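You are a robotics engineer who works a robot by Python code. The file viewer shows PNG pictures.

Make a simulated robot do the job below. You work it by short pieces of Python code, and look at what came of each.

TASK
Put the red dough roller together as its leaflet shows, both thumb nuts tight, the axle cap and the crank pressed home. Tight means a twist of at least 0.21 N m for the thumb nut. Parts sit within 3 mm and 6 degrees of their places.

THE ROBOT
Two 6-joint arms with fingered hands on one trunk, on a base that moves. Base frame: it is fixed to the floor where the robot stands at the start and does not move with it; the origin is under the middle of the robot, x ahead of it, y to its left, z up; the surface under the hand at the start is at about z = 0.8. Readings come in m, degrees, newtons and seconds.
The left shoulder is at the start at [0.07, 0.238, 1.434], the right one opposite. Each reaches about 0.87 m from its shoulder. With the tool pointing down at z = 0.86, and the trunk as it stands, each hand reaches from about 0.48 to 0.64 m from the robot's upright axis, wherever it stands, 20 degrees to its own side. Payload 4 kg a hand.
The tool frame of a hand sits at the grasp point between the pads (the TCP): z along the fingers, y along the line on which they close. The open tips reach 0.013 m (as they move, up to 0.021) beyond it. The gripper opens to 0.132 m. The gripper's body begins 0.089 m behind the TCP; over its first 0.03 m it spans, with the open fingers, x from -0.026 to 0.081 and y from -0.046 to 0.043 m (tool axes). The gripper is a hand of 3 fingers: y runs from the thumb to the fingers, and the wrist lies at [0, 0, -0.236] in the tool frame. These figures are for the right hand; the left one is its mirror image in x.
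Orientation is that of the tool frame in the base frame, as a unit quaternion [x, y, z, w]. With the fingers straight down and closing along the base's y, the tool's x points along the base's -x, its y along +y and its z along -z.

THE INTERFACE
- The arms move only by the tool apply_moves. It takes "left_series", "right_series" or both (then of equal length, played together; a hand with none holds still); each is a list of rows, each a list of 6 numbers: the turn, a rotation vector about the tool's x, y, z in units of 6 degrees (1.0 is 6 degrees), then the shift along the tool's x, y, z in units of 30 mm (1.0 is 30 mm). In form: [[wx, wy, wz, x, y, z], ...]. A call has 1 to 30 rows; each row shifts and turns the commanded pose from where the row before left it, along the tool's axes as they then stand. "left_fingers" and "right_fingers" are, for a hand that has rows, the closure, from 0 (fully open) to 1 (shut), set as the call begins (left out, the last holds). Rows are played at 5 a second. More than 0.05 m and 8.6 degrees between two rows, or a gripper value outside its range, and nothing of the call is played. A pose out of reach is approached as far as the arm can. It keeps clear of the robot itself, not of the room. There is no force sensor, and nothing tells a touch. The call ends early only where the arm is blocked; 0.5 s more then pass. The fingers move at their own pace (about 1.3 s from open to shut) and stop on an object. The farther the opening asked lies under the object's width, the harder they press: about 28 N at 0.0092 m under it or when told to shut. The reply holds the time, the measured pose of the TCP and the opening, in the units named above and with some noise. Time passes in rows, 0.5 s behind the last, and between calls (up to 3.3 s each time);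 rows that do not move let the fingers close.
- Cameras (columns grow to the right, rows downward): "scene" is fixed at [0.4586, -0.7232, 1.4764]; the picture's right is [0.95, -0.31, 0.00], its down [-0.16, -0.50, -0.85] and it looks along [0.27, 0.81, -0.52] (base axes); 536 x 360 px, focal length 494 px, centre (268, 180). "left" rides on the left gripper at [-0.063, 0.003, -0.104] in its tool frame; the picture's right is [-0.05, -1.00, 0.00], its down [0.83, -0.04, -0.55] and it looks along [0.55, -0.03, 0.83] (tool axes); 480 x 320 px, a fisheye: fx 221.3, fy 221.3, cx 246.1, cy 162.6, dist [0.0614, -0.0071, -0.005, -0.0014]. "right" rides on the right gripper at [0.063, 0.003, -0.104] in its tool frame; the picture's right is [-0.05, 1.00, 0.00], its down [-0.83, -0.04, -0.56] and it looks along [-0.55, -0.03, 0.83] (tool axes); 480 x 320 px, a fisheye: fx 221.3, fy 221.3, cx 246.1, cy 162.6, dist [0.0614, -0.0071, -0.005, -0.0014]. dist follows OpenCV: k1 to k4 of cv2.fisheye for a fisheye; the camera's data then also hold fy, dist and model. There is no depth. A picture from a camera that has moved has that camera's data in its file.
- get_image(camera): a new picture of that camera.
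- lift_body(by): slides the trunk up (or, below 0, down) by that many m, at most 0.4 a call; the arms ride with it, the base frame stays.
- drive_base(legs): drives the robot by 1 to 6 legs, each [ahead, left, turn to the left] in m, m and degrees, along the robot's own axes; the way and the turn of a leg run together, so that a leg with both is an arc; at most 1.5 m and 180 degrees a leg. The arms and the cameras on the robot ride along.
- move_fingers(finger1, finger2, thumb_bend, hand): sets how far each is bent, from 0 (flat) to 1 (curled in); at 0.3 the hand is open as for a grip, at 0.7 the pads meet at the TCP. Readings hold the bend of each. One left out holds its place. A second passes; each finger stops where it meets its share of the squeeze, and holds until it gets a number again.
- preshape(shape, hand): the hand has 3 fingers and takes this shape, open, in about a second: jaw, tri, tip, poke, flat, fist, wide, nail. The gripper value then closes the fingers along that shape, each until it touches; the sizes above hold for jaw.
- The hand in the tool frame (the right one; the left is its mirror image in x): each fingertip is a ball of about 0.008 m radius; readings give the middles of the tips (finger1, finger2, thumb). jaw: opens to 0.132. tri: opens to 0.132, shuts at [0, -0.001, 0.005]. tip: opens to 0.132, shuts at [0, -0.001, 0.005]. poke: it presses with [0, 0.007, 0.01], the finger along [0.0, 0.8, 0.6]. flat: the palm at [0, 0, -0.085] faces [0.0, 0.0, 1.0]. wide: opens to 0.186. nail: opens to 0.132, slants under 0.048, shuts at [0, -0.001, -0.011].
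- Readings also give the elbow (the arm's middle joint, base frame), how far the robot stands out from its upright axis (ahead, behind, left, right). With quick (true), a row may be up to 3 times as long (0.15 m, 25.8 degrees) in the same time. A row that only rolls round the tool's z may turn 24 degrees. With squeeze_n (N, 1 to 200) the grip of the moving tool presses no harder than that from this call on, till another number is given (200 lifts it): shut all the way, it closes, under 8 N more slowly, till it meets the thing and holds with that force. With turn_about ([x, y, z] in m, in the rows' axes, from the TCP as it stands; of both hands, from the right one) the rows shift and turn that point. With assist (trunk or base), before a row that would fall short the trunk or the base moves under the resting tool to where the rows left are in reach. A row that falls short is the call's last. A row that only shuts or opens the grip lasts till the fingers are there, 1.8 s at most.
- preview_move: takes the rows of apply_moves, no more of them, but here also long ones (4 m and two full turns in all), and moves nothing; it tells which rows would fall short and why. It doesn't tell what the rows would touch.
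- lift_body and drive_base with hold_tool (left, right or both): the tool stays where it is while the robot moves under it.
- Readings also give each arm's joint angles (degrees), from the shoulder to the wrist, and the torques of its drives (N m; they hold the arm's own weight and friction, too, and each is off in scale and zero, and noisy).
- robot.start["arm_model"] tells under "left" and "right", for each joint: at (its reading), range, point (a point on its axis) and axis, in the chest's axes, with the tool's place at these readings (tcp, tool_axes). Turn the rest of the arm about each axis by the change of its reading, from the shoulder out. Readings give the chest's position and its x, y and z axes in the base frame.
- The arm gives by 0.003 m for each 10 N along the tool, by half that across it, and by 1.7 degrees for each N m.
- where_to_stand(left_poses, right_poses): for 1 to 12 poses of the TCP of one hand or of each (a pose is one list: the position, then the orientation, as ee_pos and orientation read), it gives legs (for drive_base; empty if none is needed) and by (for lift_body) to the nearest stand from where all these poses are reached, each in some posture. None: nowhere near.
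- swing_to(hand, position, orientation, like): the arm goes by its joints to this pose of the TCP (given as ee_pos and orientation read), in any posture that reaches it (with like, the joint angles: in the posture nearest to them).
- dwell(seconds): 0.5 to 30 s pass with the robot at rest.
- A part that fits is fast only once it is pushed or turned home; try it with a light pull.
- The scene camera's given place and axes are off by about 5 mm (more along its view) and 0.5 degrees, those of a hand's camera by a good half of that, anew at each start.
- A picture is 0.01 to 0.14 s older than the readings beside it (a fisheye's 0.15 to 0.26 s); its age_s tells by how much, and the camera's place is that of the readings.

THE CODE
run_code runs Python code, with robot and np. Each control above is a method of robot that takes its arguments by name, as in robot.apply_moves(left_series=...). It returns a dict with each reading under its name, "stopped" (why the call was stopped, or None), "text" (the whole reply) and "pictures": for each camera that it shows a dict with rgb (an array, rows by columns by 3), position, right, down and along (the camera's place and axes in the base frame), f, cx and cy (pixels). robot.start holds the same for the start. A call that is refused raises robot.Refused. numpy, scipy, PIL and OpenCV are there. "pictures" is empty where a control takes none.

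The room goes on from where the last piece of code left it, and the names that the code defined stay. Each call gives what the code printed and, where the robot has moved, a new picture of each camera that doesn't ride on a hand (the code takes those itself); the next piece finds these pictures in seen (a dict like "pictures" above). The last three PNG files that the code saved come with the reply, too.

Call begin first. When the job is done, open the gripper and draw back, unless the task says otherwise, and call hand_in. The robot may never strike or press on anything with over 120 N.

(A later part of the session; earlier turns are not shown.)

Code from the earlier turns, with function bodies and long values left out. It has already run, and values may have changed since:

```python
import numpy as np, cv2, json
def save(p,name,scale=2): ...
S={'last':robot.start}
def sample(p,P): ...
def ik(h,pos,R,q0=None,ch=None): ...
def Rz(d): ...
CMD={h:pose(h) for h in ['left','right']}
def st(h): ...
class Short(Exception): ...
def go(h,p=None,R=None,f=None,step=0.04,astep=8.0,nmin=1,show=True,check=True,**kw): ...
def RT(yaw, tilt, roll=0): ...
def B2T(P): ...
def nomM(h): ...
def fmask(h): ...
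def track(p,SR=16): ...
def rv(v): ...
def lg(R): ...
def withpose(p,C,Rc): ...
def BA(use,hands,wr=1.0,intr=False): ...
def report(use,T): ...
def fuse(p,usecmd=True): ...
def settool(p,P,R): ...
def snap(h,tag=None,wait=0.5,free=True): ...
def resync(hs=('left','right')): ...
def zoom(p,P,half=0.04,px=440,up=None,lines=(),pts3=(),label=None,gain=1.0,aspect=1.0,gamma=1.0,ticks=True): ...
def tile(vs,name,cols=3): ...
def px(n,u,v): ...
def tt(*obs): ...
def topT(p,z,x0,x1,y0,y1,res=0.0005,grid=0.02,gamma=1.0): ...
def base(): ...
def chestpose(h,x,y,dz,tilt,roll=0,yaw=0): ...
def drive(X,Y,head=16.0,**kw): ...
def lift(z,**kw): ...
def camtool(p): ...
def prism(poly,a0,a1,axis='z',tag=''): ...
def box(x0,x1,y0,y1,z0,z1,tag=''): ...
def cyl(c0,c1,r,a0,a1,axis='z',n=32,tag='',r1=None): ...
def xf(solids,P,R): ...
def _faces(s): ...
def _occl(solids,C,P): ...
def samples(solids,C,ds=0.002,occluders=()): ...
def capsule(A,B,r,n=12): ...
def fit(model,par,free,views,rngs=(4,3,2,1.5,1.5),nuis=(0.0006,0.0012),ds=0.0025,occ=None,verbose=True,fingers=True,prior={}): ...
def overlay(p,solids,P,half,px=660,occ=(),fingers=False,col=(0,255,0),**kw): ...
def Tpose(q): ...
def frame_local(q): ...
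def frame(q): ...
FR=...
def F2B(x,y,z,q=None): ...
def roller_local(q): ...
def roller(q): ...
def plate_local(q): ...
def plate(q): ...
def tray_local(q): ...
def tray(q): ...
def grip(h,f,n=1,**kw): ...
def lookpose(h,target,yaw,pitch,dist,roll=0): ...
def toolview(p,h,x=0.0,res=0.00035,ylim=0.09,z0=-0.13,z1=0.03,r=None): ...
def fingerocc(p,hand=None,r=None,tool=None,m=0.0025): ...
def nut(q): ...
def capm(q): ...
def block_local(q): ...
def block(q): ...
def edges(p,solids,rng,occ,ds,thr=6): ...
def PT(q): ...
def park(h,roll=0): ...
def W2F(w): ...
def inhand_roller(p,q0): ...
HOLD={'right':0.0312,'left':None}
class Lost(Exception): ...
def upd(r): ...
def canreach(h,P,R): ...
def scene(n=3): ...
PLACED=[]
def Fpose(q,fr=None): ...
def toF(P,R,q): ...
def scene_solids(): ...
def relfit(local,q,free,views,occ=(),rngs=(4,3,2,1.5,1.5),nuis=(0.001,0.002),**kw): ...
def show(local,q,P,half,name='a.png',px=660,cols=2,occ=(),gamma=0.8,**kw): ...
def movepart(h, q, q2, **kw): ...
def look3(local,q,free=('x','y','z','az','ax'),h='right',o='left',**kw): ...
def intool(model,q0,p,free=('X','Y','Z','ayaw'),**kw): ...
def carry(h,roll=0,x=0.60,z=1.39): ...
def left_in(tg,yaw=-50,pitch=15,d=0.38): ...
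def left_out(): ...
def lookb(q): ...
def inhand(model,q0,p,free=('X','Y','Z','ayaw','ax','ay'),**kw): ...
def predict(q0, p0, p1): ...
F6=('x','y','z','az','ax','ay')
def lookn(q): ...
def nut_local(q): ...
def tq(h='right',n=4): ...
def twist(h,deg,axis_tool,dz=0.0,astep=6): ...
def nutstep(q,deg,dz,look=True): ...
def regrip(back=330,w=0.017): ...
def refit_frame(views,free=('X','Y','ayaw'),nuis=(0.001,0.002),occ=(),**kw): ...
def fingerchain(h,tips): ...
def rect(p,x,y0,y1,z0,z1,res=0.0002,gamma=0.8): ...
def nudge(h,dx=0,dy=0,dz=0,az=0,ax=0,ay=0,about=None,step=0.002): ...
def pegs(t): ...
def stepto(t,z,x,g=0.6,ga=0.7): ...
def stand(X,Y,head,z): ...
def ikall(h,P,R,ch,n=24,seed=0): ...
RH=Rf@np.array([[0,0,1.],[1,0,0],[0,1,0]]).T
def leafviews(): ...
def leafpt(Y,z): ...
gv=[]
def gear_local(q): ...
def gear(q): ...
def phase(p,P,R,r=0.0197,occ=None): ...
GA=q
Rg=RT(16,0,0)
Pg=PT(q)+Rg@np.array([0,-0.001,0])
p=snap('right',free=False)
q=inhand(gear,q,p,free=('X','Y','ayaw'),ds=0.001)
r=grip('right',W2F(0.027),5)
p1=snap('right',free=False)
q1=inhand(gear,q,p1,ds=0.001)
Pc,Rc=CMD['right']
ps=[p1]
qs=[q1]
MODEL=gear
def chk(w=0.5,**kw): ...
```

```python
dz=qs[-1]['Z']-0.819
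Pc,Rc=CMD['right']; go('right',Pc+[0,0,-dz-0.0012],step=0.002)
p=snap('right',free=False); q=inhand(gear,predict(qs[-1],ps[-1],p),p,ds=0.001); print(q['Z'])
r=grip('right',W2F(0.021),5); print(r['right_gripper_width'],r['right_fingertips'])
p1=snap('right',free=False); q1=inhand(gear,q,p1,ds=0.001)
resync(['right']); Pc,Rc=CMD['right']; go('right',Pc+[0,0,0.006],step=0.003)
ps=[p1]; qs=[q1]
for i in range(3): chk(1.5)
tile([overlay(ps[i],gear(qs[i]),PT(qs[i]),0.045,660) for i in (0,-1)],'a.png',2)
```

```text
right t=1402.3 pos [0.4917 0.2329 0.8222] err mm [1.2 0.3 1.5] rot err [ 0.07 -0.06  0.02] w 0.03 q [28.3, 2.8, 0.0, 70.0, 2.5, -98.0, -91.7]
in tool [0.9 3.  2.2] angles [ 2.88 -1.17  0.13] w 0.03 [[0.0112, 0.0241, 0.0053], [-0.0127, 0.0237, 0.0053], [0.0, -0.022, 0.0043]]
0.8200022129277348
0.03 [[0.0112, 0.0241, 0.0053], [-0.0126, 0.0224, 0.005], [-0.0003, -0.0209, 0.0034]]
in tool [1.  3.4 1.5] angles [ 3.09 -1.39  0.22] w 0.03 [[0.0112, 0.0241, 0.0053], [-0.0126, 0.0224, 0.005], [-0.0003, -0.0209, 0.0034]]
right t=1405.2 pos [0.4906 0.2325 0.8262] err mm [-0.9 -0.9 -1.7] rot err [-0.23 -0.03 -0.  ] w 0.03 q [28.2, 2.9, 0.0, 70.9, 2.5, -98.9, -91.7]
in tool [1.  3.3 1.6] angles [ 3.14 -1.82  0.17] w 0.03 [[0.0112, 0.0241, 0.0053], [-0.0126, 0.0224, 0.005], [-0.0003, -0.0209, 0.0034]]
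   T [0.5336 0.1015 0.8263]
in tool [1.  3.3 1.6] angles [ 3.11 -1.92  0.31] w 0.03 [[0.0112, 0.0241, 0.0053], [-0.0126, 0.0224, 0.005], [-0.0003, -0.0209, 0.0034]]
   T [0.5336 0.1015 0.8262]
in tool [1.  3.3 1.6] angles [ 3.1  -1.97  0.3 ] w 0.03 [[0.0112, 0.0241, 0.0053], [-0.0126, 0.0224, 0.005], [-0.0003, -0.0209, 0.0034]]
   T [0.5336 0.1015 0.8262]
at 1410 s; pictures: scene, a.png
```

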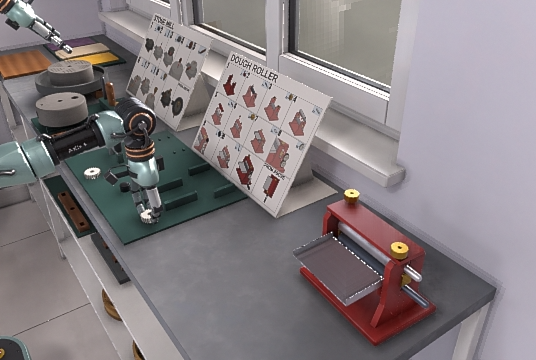

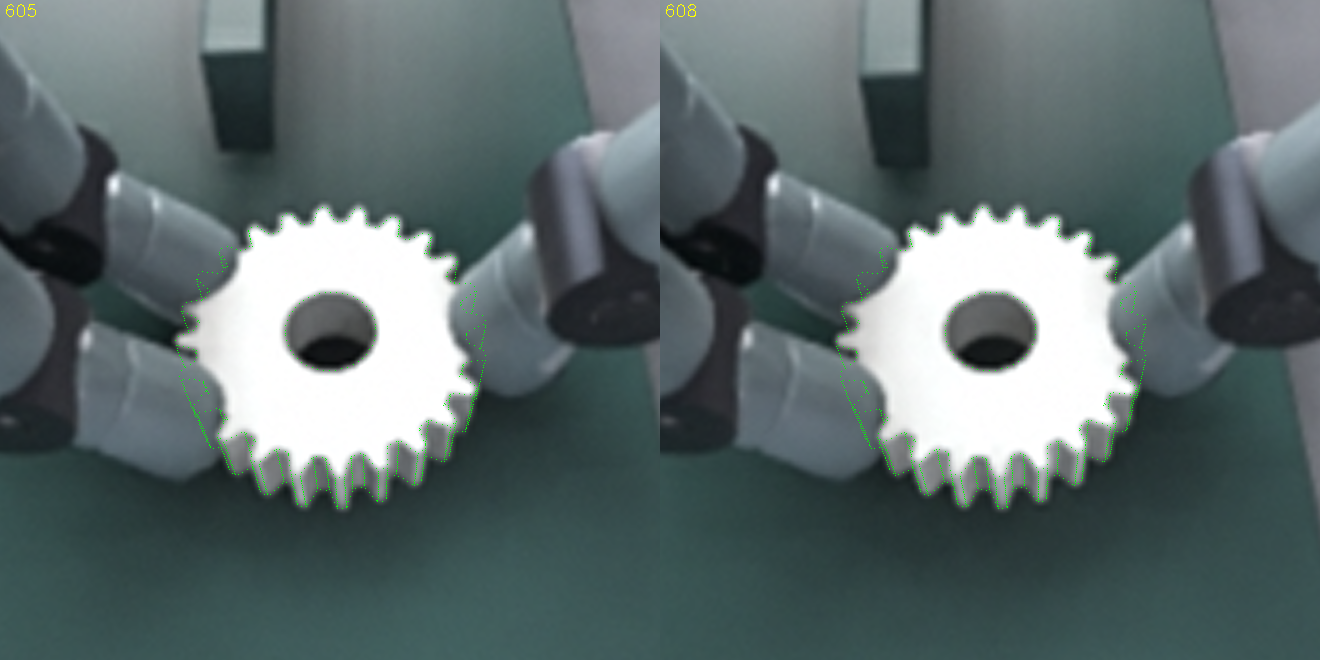

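```python
HOLD['right']=0.0295
Pc,Rc=CMD['right']; go('right',Pc+[0,0,0.04],step=0.008); chk(2.0)
lift(1.39); chk()
drive(-0.03,-0.15,16); chk()
for a in ((0.55,0.33,-0.05,70),(0.55,0.33,-0.08,65),(0.52,0.33,-0.08,75)):
    P,R=chestpose('left',*a); print(a,canreach('left',P,R),np.round(ik('left',P,R)[0]))
```

```text
right t=1411.3 pos [0.4913 0.233  0.8677] err mm [ 0.1 -0.3 -0.2] rot err [-0.03 -0.14  0.01] w 0.03 q [29.3, 3.0, 0.0, 76.7, 2.7, -105.6, -91.4]
in tool [0.9 3.  1.8] angles [ 3.11 -1.51 -0.02] w 0.03 [[0.0112, 0.0241, 0.0053], [-0.0126, 0.0224, 0.005], [0.0002, -0.0224, 0.0024]]
   T [0.5335 0.1005 0.8659]
[] [-0.1228, 0.334, 1.3905]
in tool [1.  3.  1.7] angles [ 3.12 -1.28 -0.27] w 0.03 [[0.0112, 0.0241, 0.0053], [-0.0126, 0.0224, 0.005], [0.0002, -0.0224, 0.0024]]
   T [0.5329 0.101  0.9427]
[]
base T [-0.0325 -0.1437  0.    ] 15.3 stands [0.605, 0.248, 0.379, 0.326] t 1418.8
in tool [0.8 3.  2. ] angles [ 3.02 -1.53  0.  ] w 0.03 [[0.0121, 0.0229, 0.0049], [-0.0126, 0.0224, 0.005], [0.0002, -0.0224, 0.0024]]
   T [ 0.5373 -0.3993  0.9427]
(0.55, 0.33, -0.05, 70) every row is in reach [ 13.  74.   0. 140.  35. -65. 144.]
(0.55, 0.33, -0.08, 65) every row is in reach [ 13.  66.   0. 138.  37. -71. 136.]
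(0.52, 0.33, -0.08, 75) left hand would fall short: row 3 (row 3: joint 3 at its end (1 is at the shoulder); short by 0.035 m and 8.0 degrees; the last pose is in reach with the trunk moved by -0.15 m; with assist the robot  [ -4.  90.   0. 144.  15. -57. 171.]
at 1419 s; pictures: scene
```

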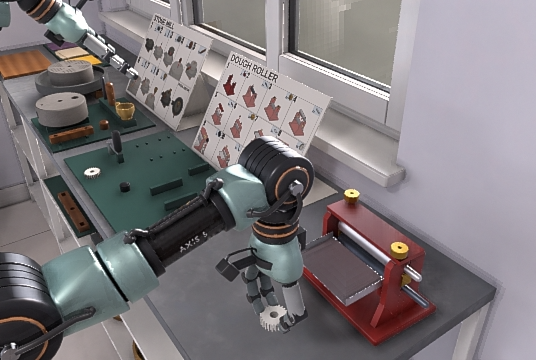

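```python
go('left',*chestpose('left',0.58,0.32,-0.08,60))
def swing(h,deg,n=3,step=0.03):
    b,a=base(); ax=Rz(a)@np.array([1.,0,0]); Pc,Rc=CMD[h]; Wp=Pc-Rc[:,2]*0.236
    for k in range(1,n+1):
        R=rv(ax*np.radians(deg*k/n))@Rc; go(h,Wp+R[:,2]*0.236,R,step=step,astep=6,show=False)
    st(h)
def inh(p,q):
    P,R=p['tool']; Pq,Rq=Tpose(q); return R.T@(Pq-P),R.T@Rq
IH=inh(ps[-1],qs[-1])
go('right',*chestpose('right',0.58,0.26,-0.44,0,45),astep=6,show=False); go('right',*chestpose('right',0.58,0.26,-0.44,0,90),astep=6)
chk()
IH=inh(ps[-1],qs[-1])
swing('right',90)
def toolfit(local,q,p,IH,free=('x','y','z','ax','ay','az'),ds=0.001,**kw):
    # part pose in the tool frame from the hand's own camera
    P,R=p['tool']
    def pose_(q): return P+R@(IH[0]+np.array([q['x'],q['y'],q['z']])), R@rv([q['ax'],q['ay'],0])@IH[1]@rv([0,0,q['az']])
    q=dict(q,x=0,y=0,z=0,ax=0,ay=0,az=0)
    q=fit(lambda q:xf(local(q),*pose_(q)),q,list(free),[p],nuis=(1e-5,1e-5),verbose=False,ds=ds,**kw)
    Pq,Rq=pose_(q); out=(R.T@(Pq-P),R.T@Rq); r=p['r']; h=p['hand']
    print('in tool',np.round(out[0]*1000,1),'axis tilt (x,y) deg',np.round(np.degrees(-out[1][:2,2]),2),'w',r[h+'_gripper_width'],r[h+'_fingertips'])
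    return out
p=snap('right'); IH=toolfit(gear_local,GA,p,IH)
P,R=p['tool']; tile([overlay(p,xf(gear_local(GA),P+R@IH[0],R@IH[1]),P+R@IH[0],0.045,660)],'a.png',1)
```

```text
left t=1421.0 pos [0.4791 0.3155 1.3082] err mm [-1.7  1.1 -0.4] rot err [ 0.01 -0.06  0.1 ] w 0.1319 q [26.9, 40.1, 0.0, 132.0, 32.5, -91.1, 115.6]
Traceback (most recent call last):
  File "code153", line 10, in <module>
    go('right',*chestpose('right',0.58,0.26,-0.44,0,45),astep=6,show=False); go('right',*chestpose('right',0.58,0.26,-0.44,0,90),astep=6)
    ~~^^^^^^^^^^^^^^^^^^^^^^^^^^^^^^^^^^^^^^^^^^^^^^^^^^^^^^^^^^^^^^^^^^^^^
  File "code6", line 25, in go
    r=play(h,rows[i:i+30],f,check,**kw)
  File "code6", line 10, in play
    raise Short('PREVIEW: '+pv['text'])
Short: PREVIEW: right hand would fall short: row 4, 5, 6, 7, 8, 9, 10, 11, 12, 13, 14 (row 4: the arm would meet the robot's body; short by 0.022 m and 2.0 degrees; no clear posture reaches the last pose from here; it does with the base 0.0 m ahead and 0.45 to the left; with assist the robot looks for a place from which the rows are in reach)
right fingertips at the last pose, as now bent (base frame): [[0.497, 0.282, 0.945], [0.518, 0.271, 0.945], [0.485, 0.237, 0.947]]
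at 1421 s; pictures: scene
```

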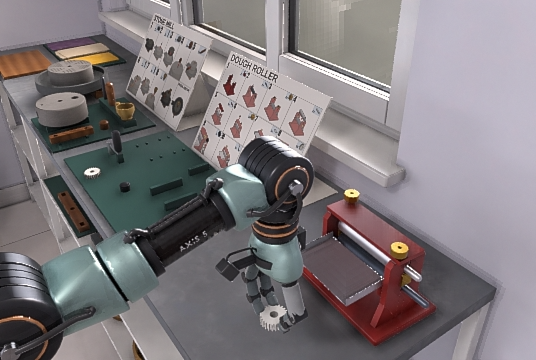

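```python
go('right',*chestpose('right',0.58,-0.26,-0.44,0,45),astep=6,show=False); go('right',*chestpose('right',0.58,-0.26,-0.44,0,90),astep=6)
def toolfit(local,q,p,IH,free=('x','y','z','ax','ay','az'),ds=0.001,**kw):
    # part pose in the tool frame from the hand's own camera
    P,R=p['tool']
    def pose_(q): return P+R@(IH[0]+np.array([q['x'],q['y'],q['z']])), R@rv([q['ax'],q['ay'],0])@IH[1]@rv([0,0,q['az']])
    q=dict(q,x=0,y=0,z=0,ax=0,ay=0,az=0)
    q=fit(lambda q:xf(local(q),*pose_(q)),q,list(free),[p],nuis=(1e-5,1e-5),verbose=False,ds=ds,**kw)
    Pq,Rq=pose_(q); out=(R.T@(Pq-P),R.T@Rq); r=p['r']; h=p['hand']
    print('in tool',np.round(out[0]*1000,1),'axis tilt (x,y) deg',np.round(np.degrees(-out[1][:2,2]),2),'w',r[h+'_gripper_width'],r[h+'_fingertips'])
    return out
p=snap('right'); IH=toolfit(gear_local,GA,p,IH)
swing('right',90)
p=snap('right'); IH=toolfit(gear_local,GA,p,IH)
P,R=p['tool']; tile([overlay(p,xf(gear_local(GA),P+R@IH[0],R@IH[1]),P+R@IH[0],0.045,660)],'a.png',1)
```

```text
right t=1425.0 pos [ 0.6337 -0.2451  0.9506] err mm [-0.2 -0.1  0.6] rot err [ 0.16  0.02 -0.03] w 0.03 q [31.5, 2.9, 0.0, 74.2, 2.8, -105.5, -0.7]
in tool [0.7 3.  2.4] axis tilt (x,y) deg [ 0.25 -1.12] w 0.03 [[0.0121, 0.0229, 0.0049], [-0.0126, 0.0224, 0.005], [0.0002, -0.0224, 0.0024]]
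right t=1430.5 pos [ 0.5704 -0.0183  1.1859] err mm [-1.1 -0.5 -0.7] rot err [-0.13  0.    0.03] w 0.03 q [31.5, 2.8, 0.0, 73.9, 92.9, -90.7, 15.3]
in tool [0.9 2.9 2. ] axis tilt (x,y) deg [ 0.79 -0.91] w 0.03 [[0.0121, 0.0229, 0.0049], [-0.0118, 0.0224, 0.0049], [0.0002, -0.0224, 0.0024]]
at 1431 s; pictures: scene, a.png
```

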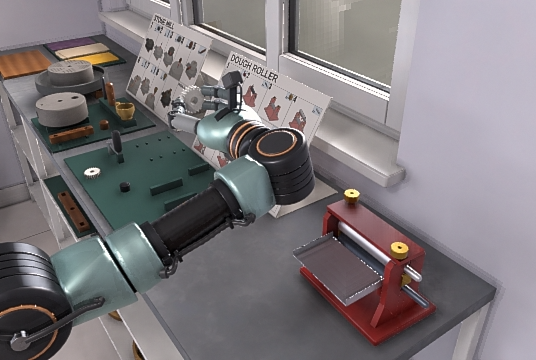

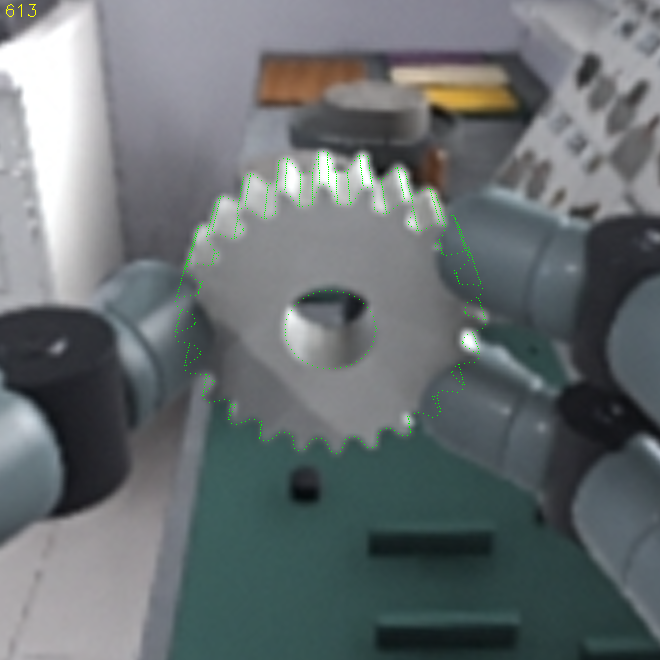

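```python
drive(-0.03,-0.44,16)
drive(0.15,-0.44,16)
Pc,Rc=CMD['right']; go('right',F2B(-0.02,-0.215,Pc[2]-0.02),RH,step=0.02)
lift(1.27)
p=snap('right'); IH=toolfit(gear_local,GA,p,IH); save(p,'a.png',2)
print(B2T(S['last']['left_ee_pos']),B2T(S['last']['left_elbow']),B2T(S['last']['right_elbow']))
```

```text
[]
base T [-0.0313 -0.4489  0.    ] 15.4 stands [0.64, 0.248, 0.521, 0.303] t 1433.5
[]
base T [ 0.1521 -0.4363  0.    ] 15.4 stands [0.64, 0.259, 0.523, 0.301] t 1435.8
right t=1437.5 pos [ 0.8769 -0.3361  1.1664] err mm [-2.4  0.1  0.7] rot err [0.1  0.13 0.55] w 0.03 q [38.3, 13.2, 0.0, 57.2, 101.2, -96.1, 6.1]
[] [0.2628, -0.3814, 1.2701]
in tool [1.1 2.9 1.5] axis tilt (x,y) deg [ 1.32 -0.88] w 0.03 [[0.0121, 0.0229, 0.0049], [-0.0118, 0.0224, 0.0049], [0.0002, -0.0224, 0.0024]]
[ 0.727  -0.1104  1.1904] [0.3554 0.0061 1.0668] [ 0.439  -0.7472  1.0436]
at 1440 s; pictures: scene, a.png
```

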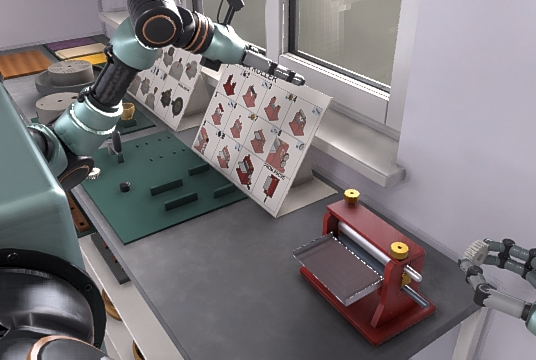

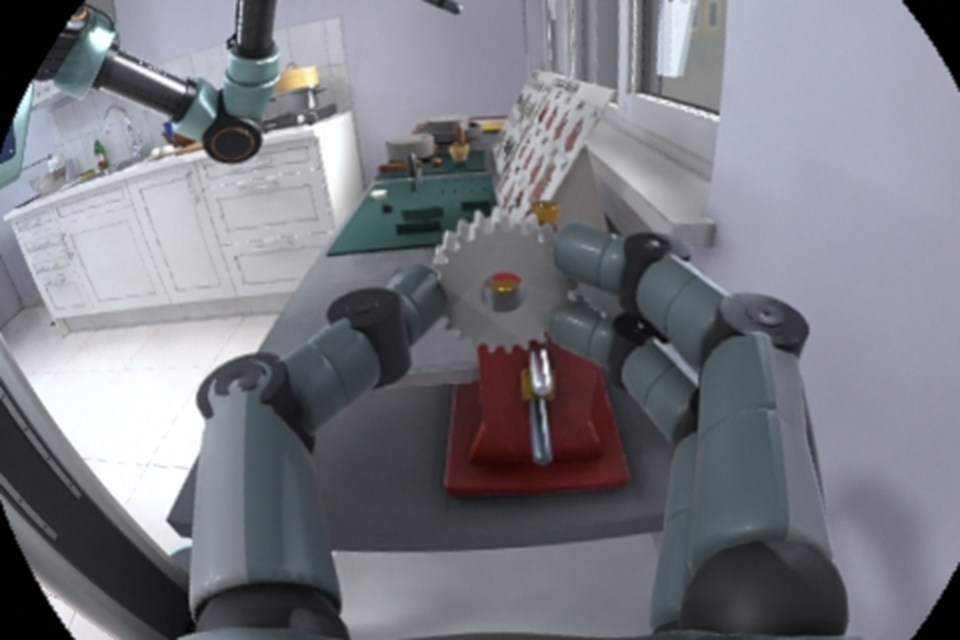

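```python
lift(1.15)
av=[]
for x,y,z in ((-0.04,-0.185,0.90),(-0.04,-0.175,0.862),(0.0,-0.175,0.852),(0.03,-0.18,0.865),(0.0,-0.20,0.885)):
    try:
        go('right',F2B(x,y,z),RH,step=0.02); av.append(snap('right'))
    except Short as e: print(e)
s=scene()
tile([zoom(p,F2B(0,-0.12,0.905),0.045,600,gamma=0.8) for p in av+[s]],'a.png',3)
```

```text
[] [0.2616, -0.3815, 1.1509]
right t=1443.0 pos [ 0.8554 -0.3116  0.8993] err mm [ 2.8  0.3 -0.7] rot err [ 0.04  0.18 -0.2 ] w 0.03 q [33.6, 10.1, 0.0, 60.8, 98.8, -93.3, 4.7]
right t=1444.4 pos [ 0.8508 -0.3037  0.8627] err mm [ 0.6 -1.5  0.7] rot err [-0.09 -0.24 -0.15] w 0.03 q [33.5, 8.5, 0.0, 54.5, 96.9, -93.4, -2.0]
right t=1446.7 pos [ 0.8892 -0.2924  0.8513] err mm [ 0.1  0.2 -0.7] rot err [-0.05 -0.06 -0.09] w 0.0293 q [47.9, 7.3, 0.0, 27.7, 93.7, -95.0, -14.5]
PREVIEW: right hand would fall short: row 1, 2 (row 1: the arm is stretched; short by 0.007 m and 0.0 degrees; the last pose is in reach with the trunk moved by -0.05 m; with assist the robot looks for a place from which the rows are in reach)
right fingertips at the last pose, as now bent (base frame): [[0.941, -0.279, 0.877], [0.94, -0.279, 0.853], [0.898, -0.292, 0.865]]
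right t=1448.3 pos [ 0.8951 -0.3158  0.8846] err mm [ 0.   1.  -0.4] rot err [-0.   -0.   -0.26] w 0.0293 q [45.3, 10.1, 0.0, 38.1, 96.4, -96.5, -6.4]
at 1449 s; pictures: scene, a.png
```

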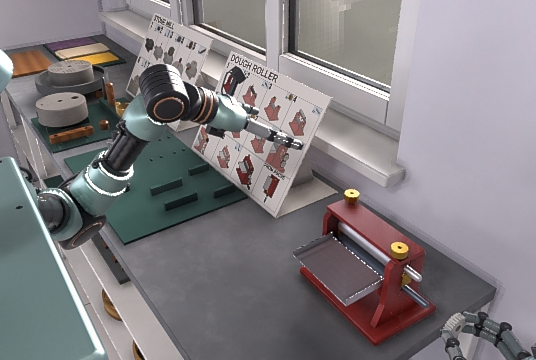

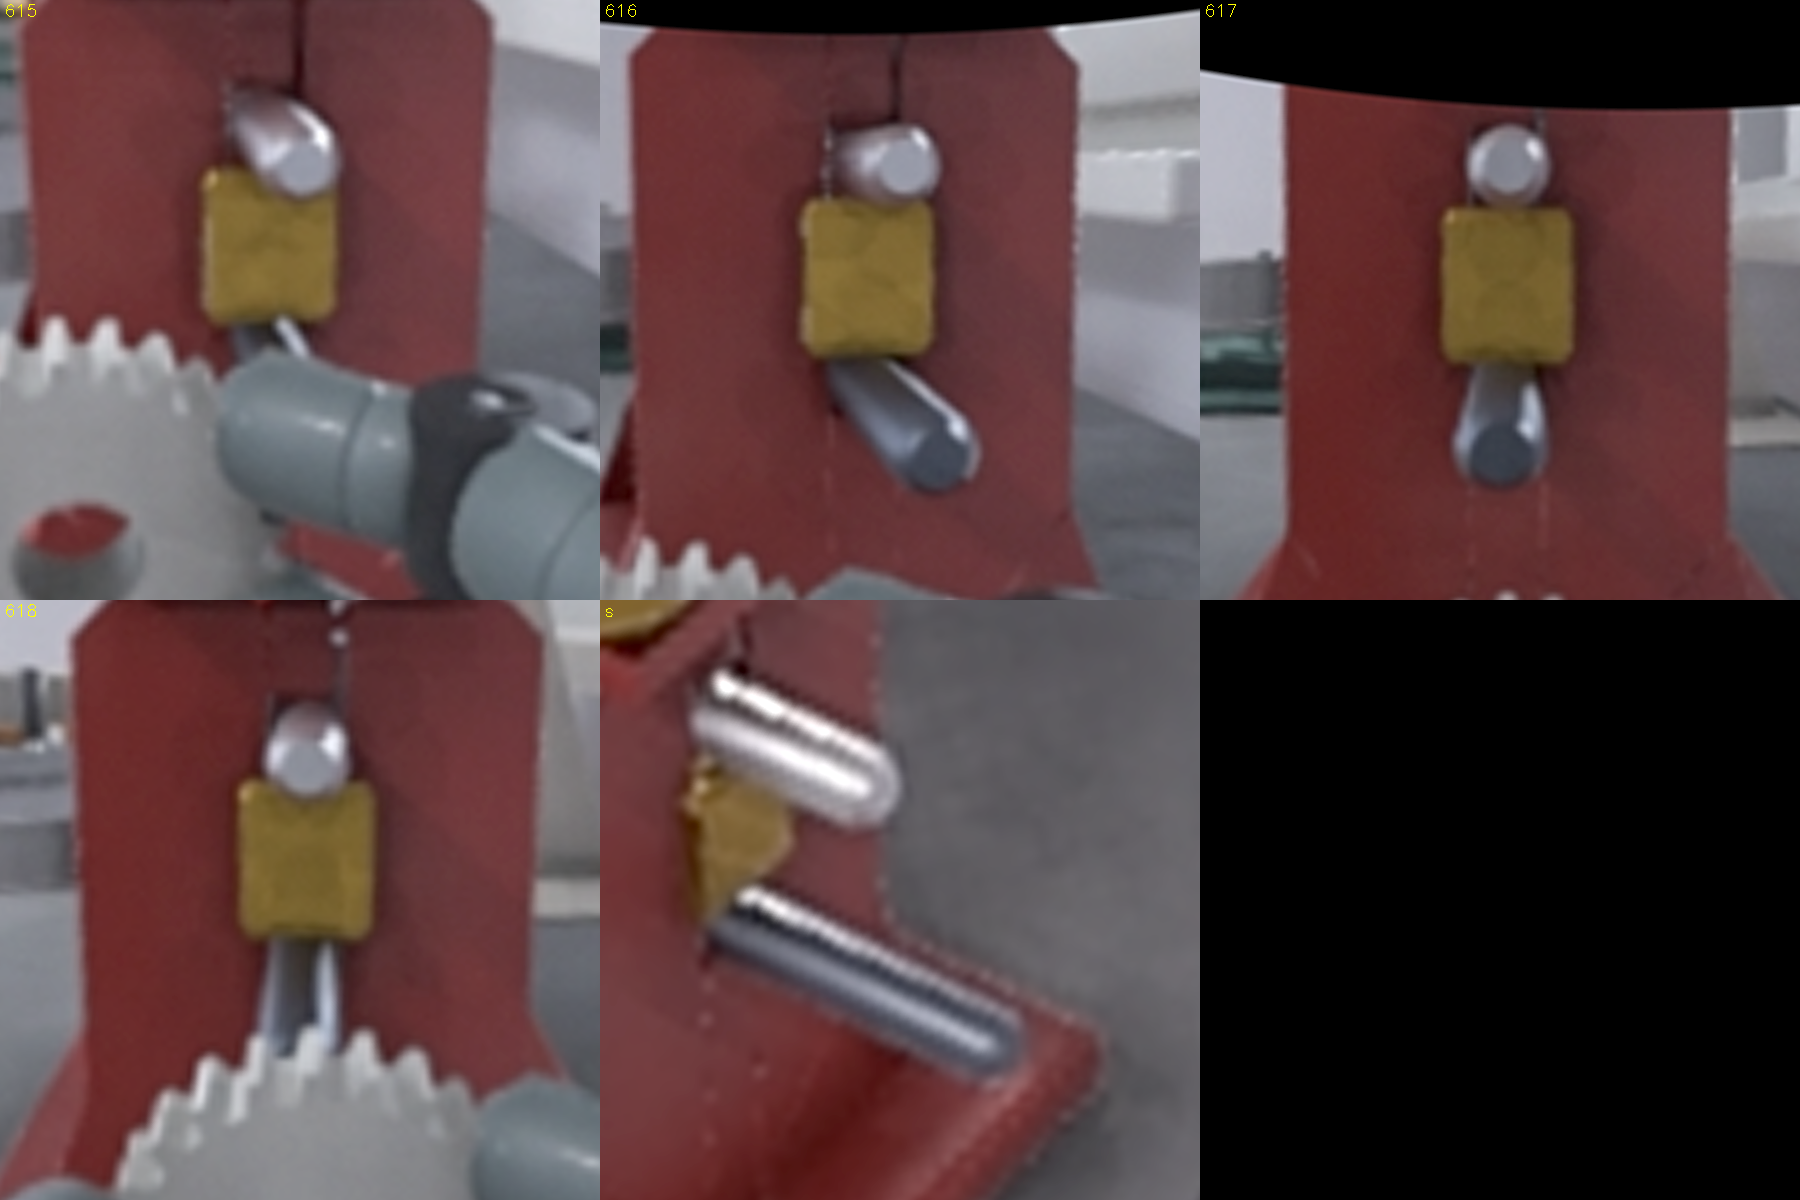

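```python
def axle(x,z,ye,r=0.006,re=0.004,c=0.003):
    return [cyl(x,z,r,-0.088,ye+c,'y',24,'no0no1'),cyl(x,z,r,ye+c,ye,'y',24,'no0',r1=re)]
def F_solids(sol):
    P,R=Tpose(FR); return xf(sol,P-np.array([0,0,FR['Z']]),R)
def rbody(q): return [cyl(0,0,q['r'],-q['L'],q['L'],'y',48),cyl(0,0,q['ra'],q['L'],q['yl'],'y',24,'no0')]
PLACED0=list(PLACED)
PLACED[0]=(rbody,PLACED[0][1]); PLACED[3]=(rbody,PLACED[3][1])
base_=scene_solids()
def heldocc(p,local,q,IH,grow=1.06):
    P,R=p['tool']; return [dict(s,tag='occ') for s in xf([cyl(0,0,0.0228,-0.013,0.001,n=16)],P+R@IH[0],R@IH[1])]
AX=dict(x1=-0.0004,z1=0.8853,y1=-0.139,x2=0.0004,z2=0.9242,y2=-0.1146,re=0.004)
def axles(a): return F_solids(axle(a['x1'],a['z1'],a['y1'],re=a['re'])+axle(a['x2'],a['z2'],a['y2'],re=a['re']))
import types
def fit_occ(model,par,free,views,occs,**kw):
    # per-view occluders are passed by wrapping fingerocc
    g=globals(); old=g['fingerocc']; mp={p['id']:o for p,o in zip(views,occs) if 'id' in p}
    g['fingerocc']=lambda p,*a,**k: old(p,*a,**k)+mp.get(p.get('id'),[])
    try: return fit(model,par,free,views,**kw)
    finally: g['fingerocc']=old
views=av+[s]
AX=fit_occ(lambda a:base_+axles(a),AX,list(AX),views,[heldocc(p,gear_local,GA,IH) if 'tool' in p else [] for p in views],rngs=(3,2,1.5,1.5),nuis=(0.001,0.002),ds=0.0015)
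tile([overlay(p,base_+axles(AX),F2B(0,-0.12,0.905),0.045,600,gamma=0.8) for p in S['fitviews']],'a.png',3)
```

```text
x1=-0.47(0.08) z1=885.79(0.15) y1=-142.16(0.47) x2=0.59(0.08) z2=924.39(0.09) y2=-117.33(0.35) re=3.96(0.07)
n [1512, 816, 788, 1125, 2557] med|r| [0.34, 0.31, 0.29, 0.38, 0.28] nuis mm [[-0.9, -0.2, -1.0], [-0.7, -1.1, -0.4], [-0.6, -0.5, -1.3], [0.5, -0.8, -0.4], [-0.6, -1.9, 1.4]]
at 1449 s; pictures: a.png
```

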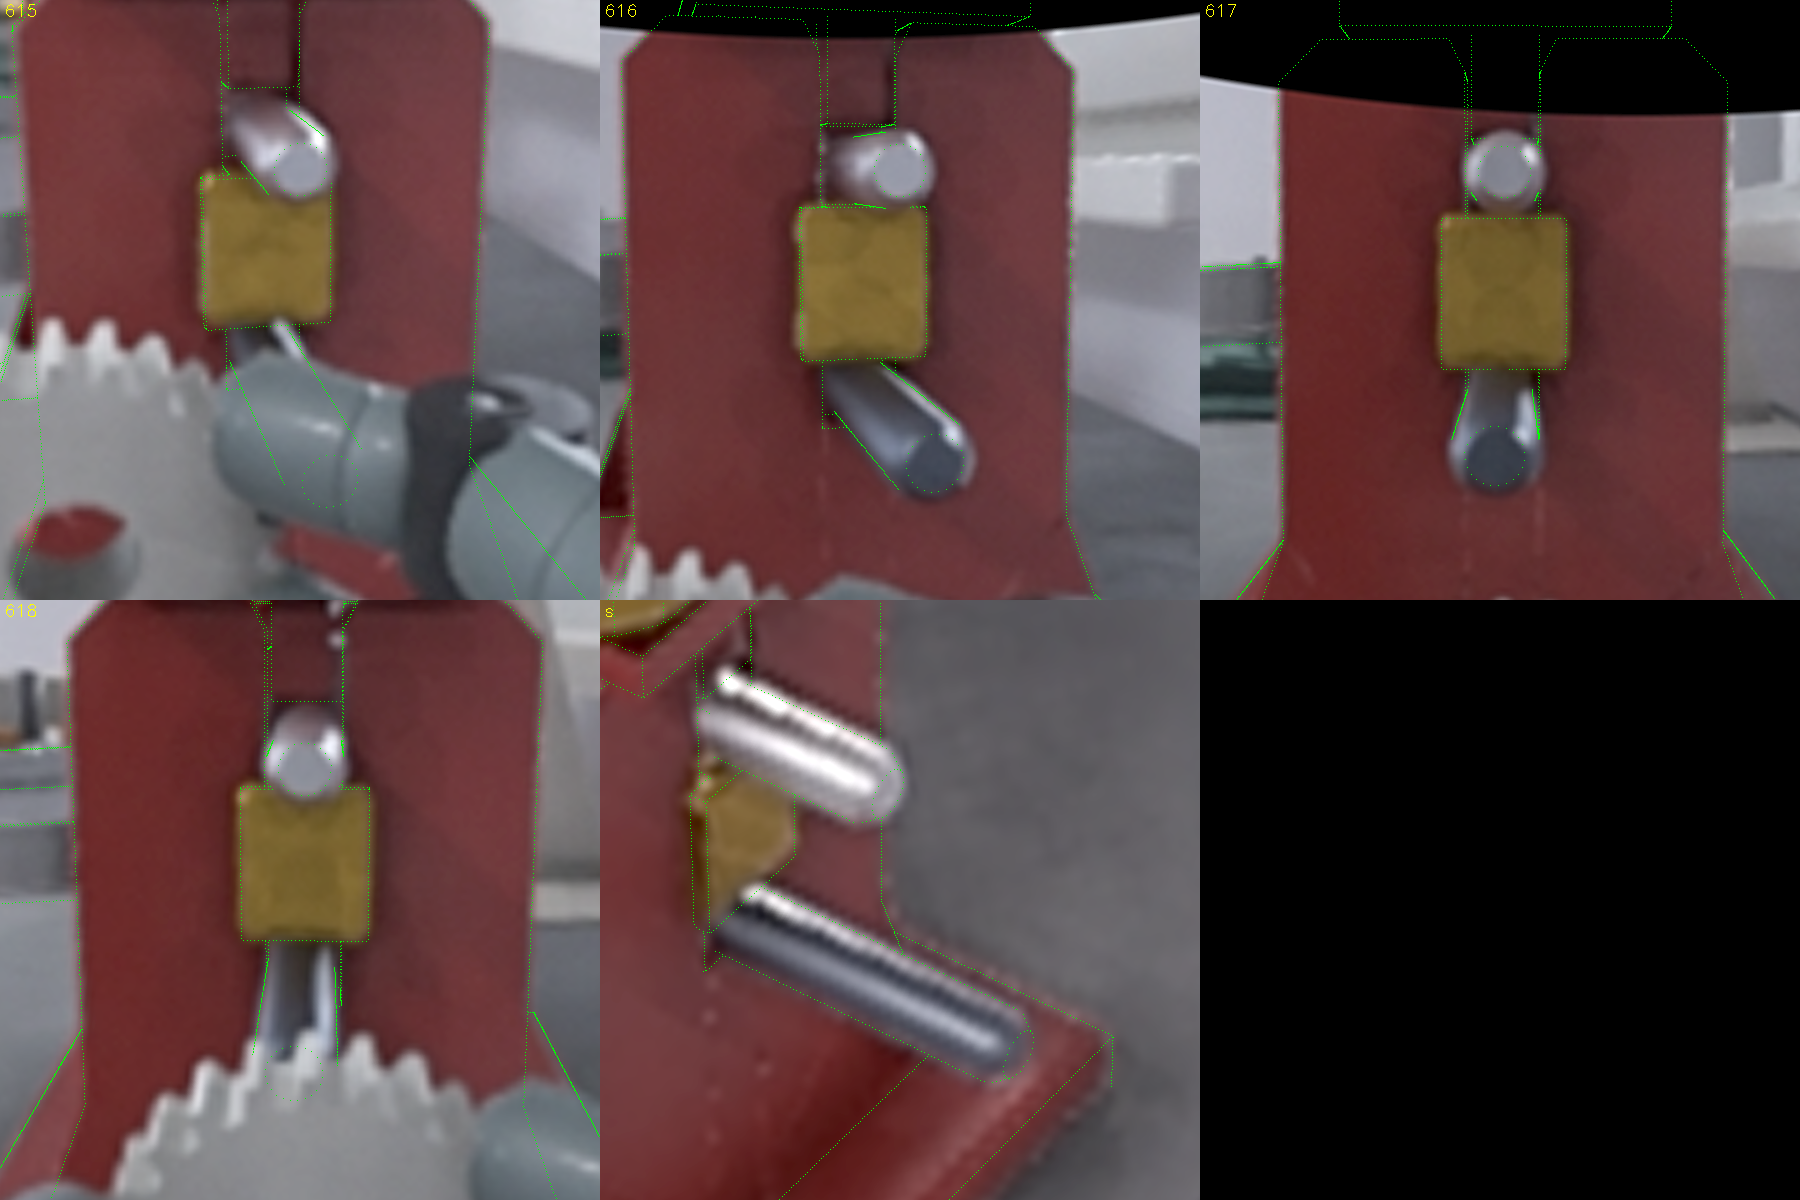

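```python
def axle_local(q): return axle(0,0,q['ye'])
PLACED.append((axle_local,dict(x=AX['x1'],y=0,z=AX['z1'],az=0,ax=0,ay=0,ye=AX['y1'])))
PLACED.append((axle_local,dict(x=AX['x2'],y=0,z=AX['z2'],az=0,ax=0,ay=0,ye=AX['y2'])))
def heldF(q,IH,p):
    # frame params of the held part; its spin about the axle goes into q['R']
    P,R=p['tool']; Pq=P+R@IH[0]; Rq=R@IH[1]; Rf=Tpose(FR)[1]; Rl=Rf.T@Rq
    z=Rl[:,2]; w=np.cross([0,-1.,0],z); Rt=rv(w/max(np.linalg.norm(w),1e-9)*np.arcsin(np.linalg.norm(w)))
    return toF(Pq,Rq,dict(q,R=Rt.T@Rl))
def look2(local,q,free=F6,ds=0.0015,**kw):
    a=snap('right',free=False); s=scene(); S['fo']=fingerocc(a); Rf=Tpose(FR)[1]
    print('w',S['last']['right_gripper_width'],'lag mm (frame)',np.round(Rf.T@(a['meas'][0]-CMD['right'][0])*1000,1))
    return relfit(local,q,list(free),[a,s],occ=S['fo'],ds=ds,**kw)
p=snap('right'); IH=toolfit(gear_local,GA,p,IH); g=heldF(GA,IH,p)
g=look2(gear_local,g)
g=movepart('right',g,dict(g,x=AX['x1'],z=AX['z1'],y=-0.160,az=0,ax=0),step=0.01)
g=look2(gear_local,g)
show(gear_local,g,F2B(0,-0.145,0.89),0.05,occ=S['fo'])
```

```text
in tool [1.  3.  1.5] axis tilt (x,y) deg [ 1.88 -1.86] w 0.0293 [[0.0121, 0.0229, 0.0049], [-0.0118, 0.0224, 0.0049], [0.0002, -0.0224, 0.0024]]
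w 0.0293 lag mm (frame) [ 0.3  0.6 -0.1]
x=3.36(0.13) y=-199.21(0.21) z=885.81(0.17) az=1.64(0.52) ax=2.02(0.47) ay=-0.05(0.22)
n [1407, 2798] med|r| [0.4, 0.28] nuis mm [[0.5, -1.1, -0.2], [-0.6, -1.9, 1.4]]
right t=1451.1 pos [ 0.8823 -0.2782  0.886 ] err mm [0.4 1.3 1. ] rot err [-0.06  0.07  0.15] w 0.0293 q [40.6, 6.5, 0.0, 48.8, 92.9, -91.3, -0.6]
w 0.0293 lag mm (frame) [0.5 1.1 1.7]
x=-0.40(0.11) y=-159.02(0.22) z=886.62(0.15) az=0.19(0.55) ax=-0.00(0.49) ay=0.04(0.22)
n [1484, 2713] med|r| [0.32, 0.28] nuis mm [[0.3, -0.4, -1.5], [-0.4, -1.8, 1.2]]
at 1452 s; pictures: scene, a.png
```

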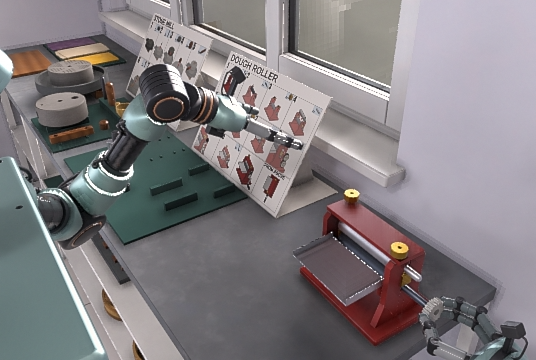

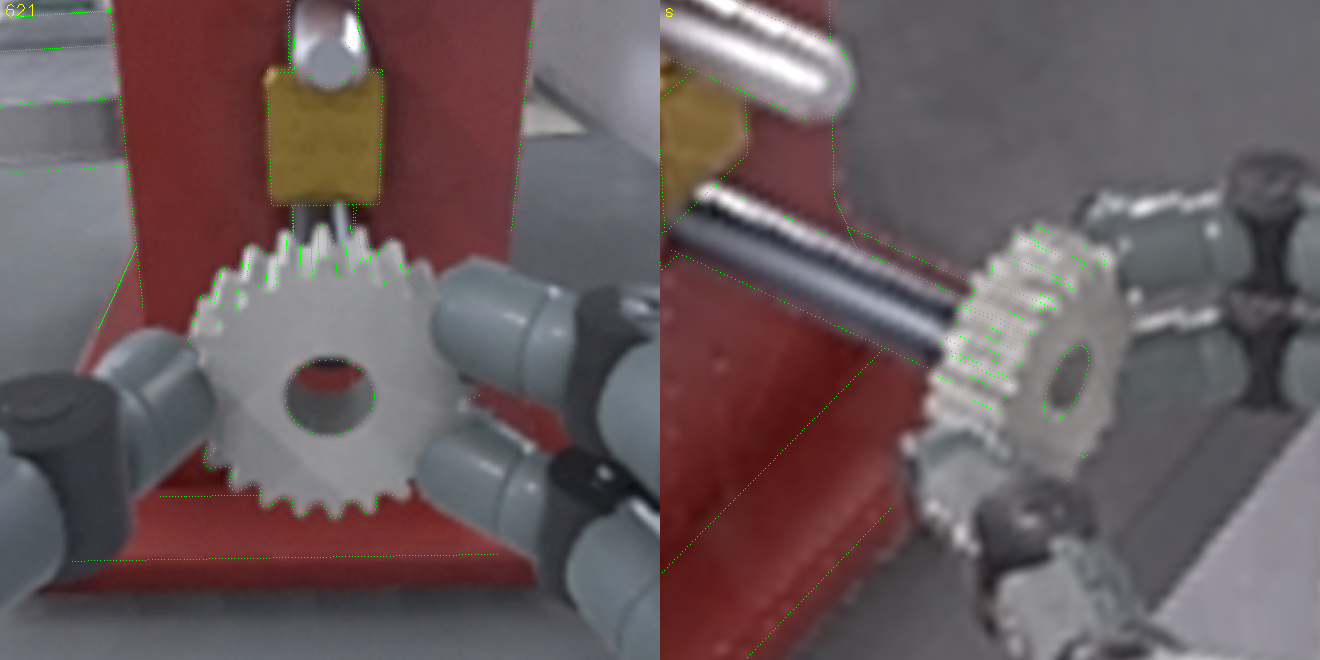

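```python
def adv(local,g,y,x,z,gain=0.6,ga=0.5,step=0.003,**kw):
    tgt=dict(g,y=y,x=g['x']+gain*(x-g['x']),z=g['z']+gain*(z-g['z']),az=g['az']*(1-ga),ax=g['ax']*(1-ga))
    g=movepart('right',g,tgt,step=step,astep=1.5,show=False); return look2(local,g,**kw)
for y in (-0.1545,-0.150,-0.145,-0.139):
    g=adv(gear_local,g,y,AX['x1'],AX['z1'])
    if g['y']<y-0.002 or max(abs(g['az']),abs(g['ax']))>np.radians(3): print('STOP'); break
show(gear_local,g,F2B(0,-0.135,0.89),0.05,occ=S['fo'])
```

```text
w 0.0293 lag mm (frame) [ 0.3 -0.2  0.8]
x=-0.93(0.11) y=-154.98(0.22) z=886.24(0.15) az=0.21(0.53) ax=0.01(0.48) ay=0.26(0.22)
n [1460, 2716] med|r| [0.33, 0.28] nuis mm [[-0.2, 0.4, -0.4], [-0.3, -1.8, 1.3]]
w 0.0294 lag mm (frame) [-0.9  0.6  0.9]
x=-1.00(0.11) y=-149.89(0.22) z=885.62(0.15) az=0.29(0.52) ax=-0.54(0.47) ay=0.30(0.23)
n [1424, 2687] med|r| [0.35, 0.27] nuis mm [[0.7, 0.1, -0.4], [-0.4, -1.9, 1.4]]
w 0.0294 lag mm (frame) [ 0.5  1.  -0.5]
x=0.08(0.10) y=-144.85(0.22) z=885.22(0.15) az=-0.10(0.53) ax=-0.04(0.48) ay=0.18(0.23)
n [1246, 2670] med|r| [0.37, 0.28] nuis mm [[0.3, -0.4, 0.2], [-0.3, -1.8, 1.3]]
w 0.0294 lag mm (frame) [ 1.5  0.9 -0.4]
x=0.63(0.10) y=-139.21(0.23) z=885.40(0.15) az=-0.15(0.53) ax=-0.11(0.49) ay=0.15(0.23)
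n [1301, 2682] med|r| [0.35, 0.29] nuis mm [[-0.1, -0.2, 0.2], [-0.5, -1.8, 1.4]]
at 1457 s; pictures: scene, a.png
```

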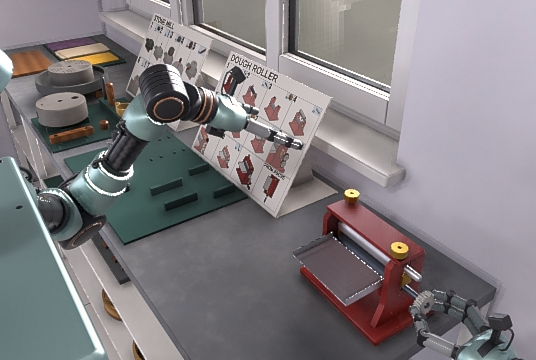

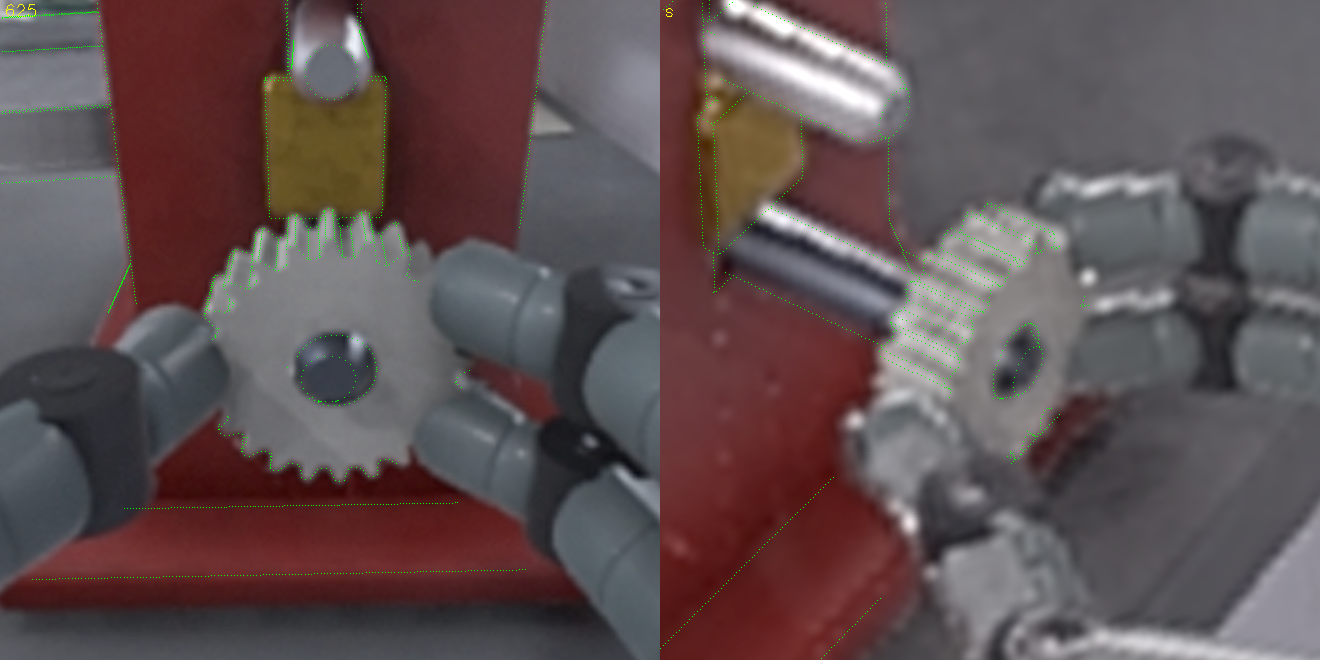

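```python
for y in (-0.130,-0.120,-0.111,-0.106):
    g=adv(gear_local,g,y,AX['x1'],AX['z1'])
    if g['y']<y-0.002 or max(abs(g['az']),abs(g['ax']))>np.radians(3): print('STOP'); break
show(gear_local,g,F2B(0,-0.11,0.895),0.05,occ=S['fo'])
```

```text
w 0.0297 lag mm (frame) [ 1.  -0.3 -0.3]
x=-0.13(0.09) y=-130.53(0.24) z=885.44(0.15) az=0.00(0.53) ax=-0.28(0.49) ay=0.18(0.22)
n [1296, 2676] med|r| [0.36, 0.28] nuis mm [[0.2, 0.4, 0.2], [-0.5, -1.9, 1.6]]
w 0.0297 lag mm (frame) [ 1.4 -0.3 -0.1]
x=-0.37(0.10) y=-120.04(0.26) z=885.40(0.16) az=0.13(0.56) ax=-0.22(0.57) ay=0.08(0.28)
n [1193, 2666] med|r| [0.41, 0.28] nuis mm [[-0.1, 0.5, -0.1], [-0.5, -1.8, 1.8]]
w 0.03 lag mm (frame) [ 1.6 -0.9 -0.4]
x=-0.30(0.09) y=-110.87(0.28) z=885.53(0.16) az=-0.12(0.57) ax=-0.91(0.61) ay=0.04(0.27)
n [1237, 2647] med|r| [0.47, 0.28] nuis mm [[-0.4, 1.3, 0.3], [-0.5, -1.8, 1.6]]
w 0.03 lag mm (frame) [ 1.2 -0.7 -0.5]
x=-0.45(0.09) y=-106.73(0.27) z=885.57(0.16) az=0.00(0.57) ax=-0.92(0.60) ay=-0.05(0.27)
n [1188, 2645] med|r| [0.48, 0.29] nuis mm [[0.1, 0.3, 0.5], [-0.4, -1.8, 1.6]]
at 1463 s; pictures: scene, a.png
```

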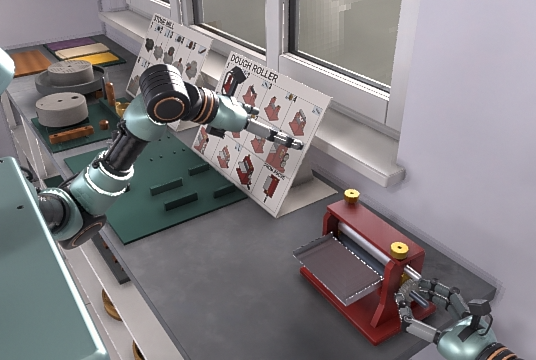

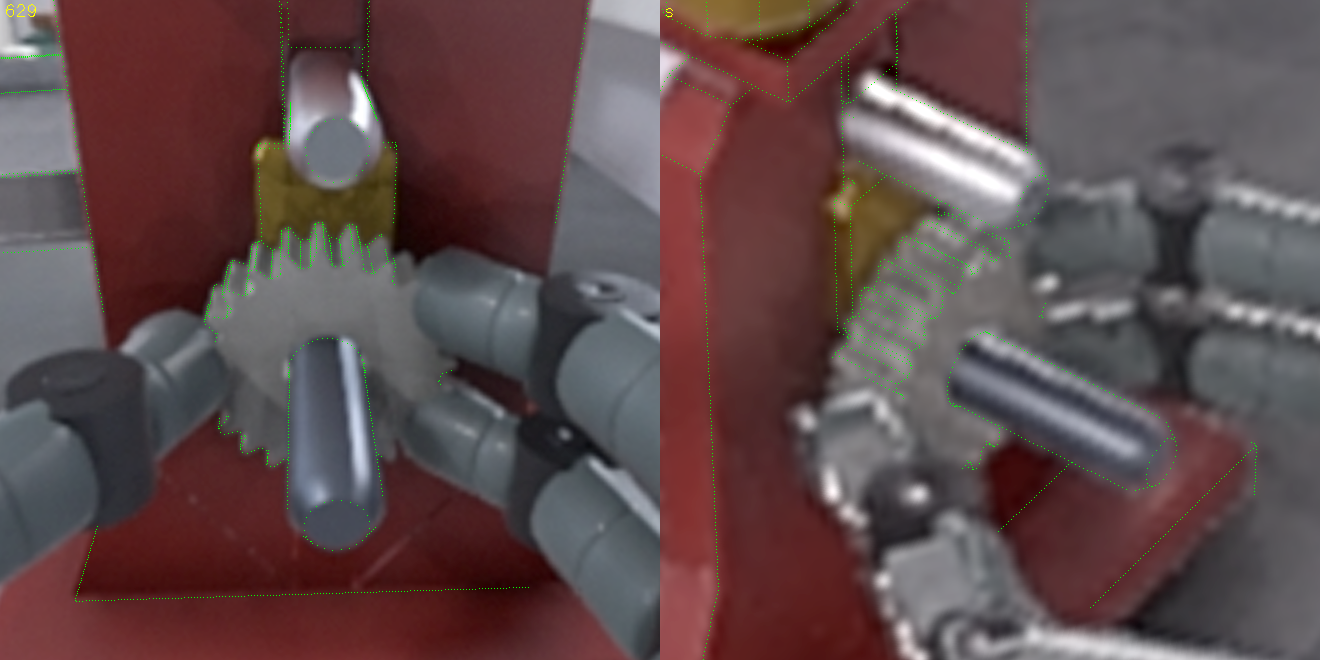

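```python
g=adv(gear_local,g,-0.1042,AX['x1'],AX['z1'],ga=0.3)
HOLD['right']=None; grip('right',W2F(0.052),4); resync(['right'])
g=look2(gear_local,g)
nudge('right',dy=-20,step=0.005); nudge('right',dy=-45,step=0.015)
g=look2(gear_local,g)
show(gear_local,g,F2B(0,-0.11,0.895),0.05,occ=S['fo'])
```

```text
w 0.03 lag mm (frame) [ 2.  -0.6  0.6]
x=-0.62(0.09) y=-104.21(0.28) z=886.17(0.16) az=-0.39(0.58) ax=-0.46(0.61) ay=0.19(0.27)
n [1187, 2636] med|r| [0.54, 0.3] nuis mm [[-0.7, 0.3, -0.2], [-0.6, -1.7, 1.3]]
w 0.0518 lag mm (frame) [ 0.3  0.2 -0.8]
x=-0.48(0.07) y=-103.84(0.20) z=884.70(0.12) az=-0.92(0.45) ax=0.36(0.53) ay=1.99(0.20)
n [1271, 2752] med|r| [0.53, 0.29] nuis mm [[-0.8, 0.1, -0.2], [-0.5, -1.8, 1.5]]
w 0.0518 lag mm (frame) [1.1 1.4 0.1]
x=-0.56(0.09) y=-104.16(0.24) z=885.08(0.13) az=-0.56(0.54) ax=0.31(0.62) ay=2.41(0.21)
n [1621, 2866] med|r| [0.49, 0.29] nuis mm [[0.3, -0.1, -0.5], [-0.8, -1.9, 1.6]]
at 1469 s; pictures: scene, a.png
```

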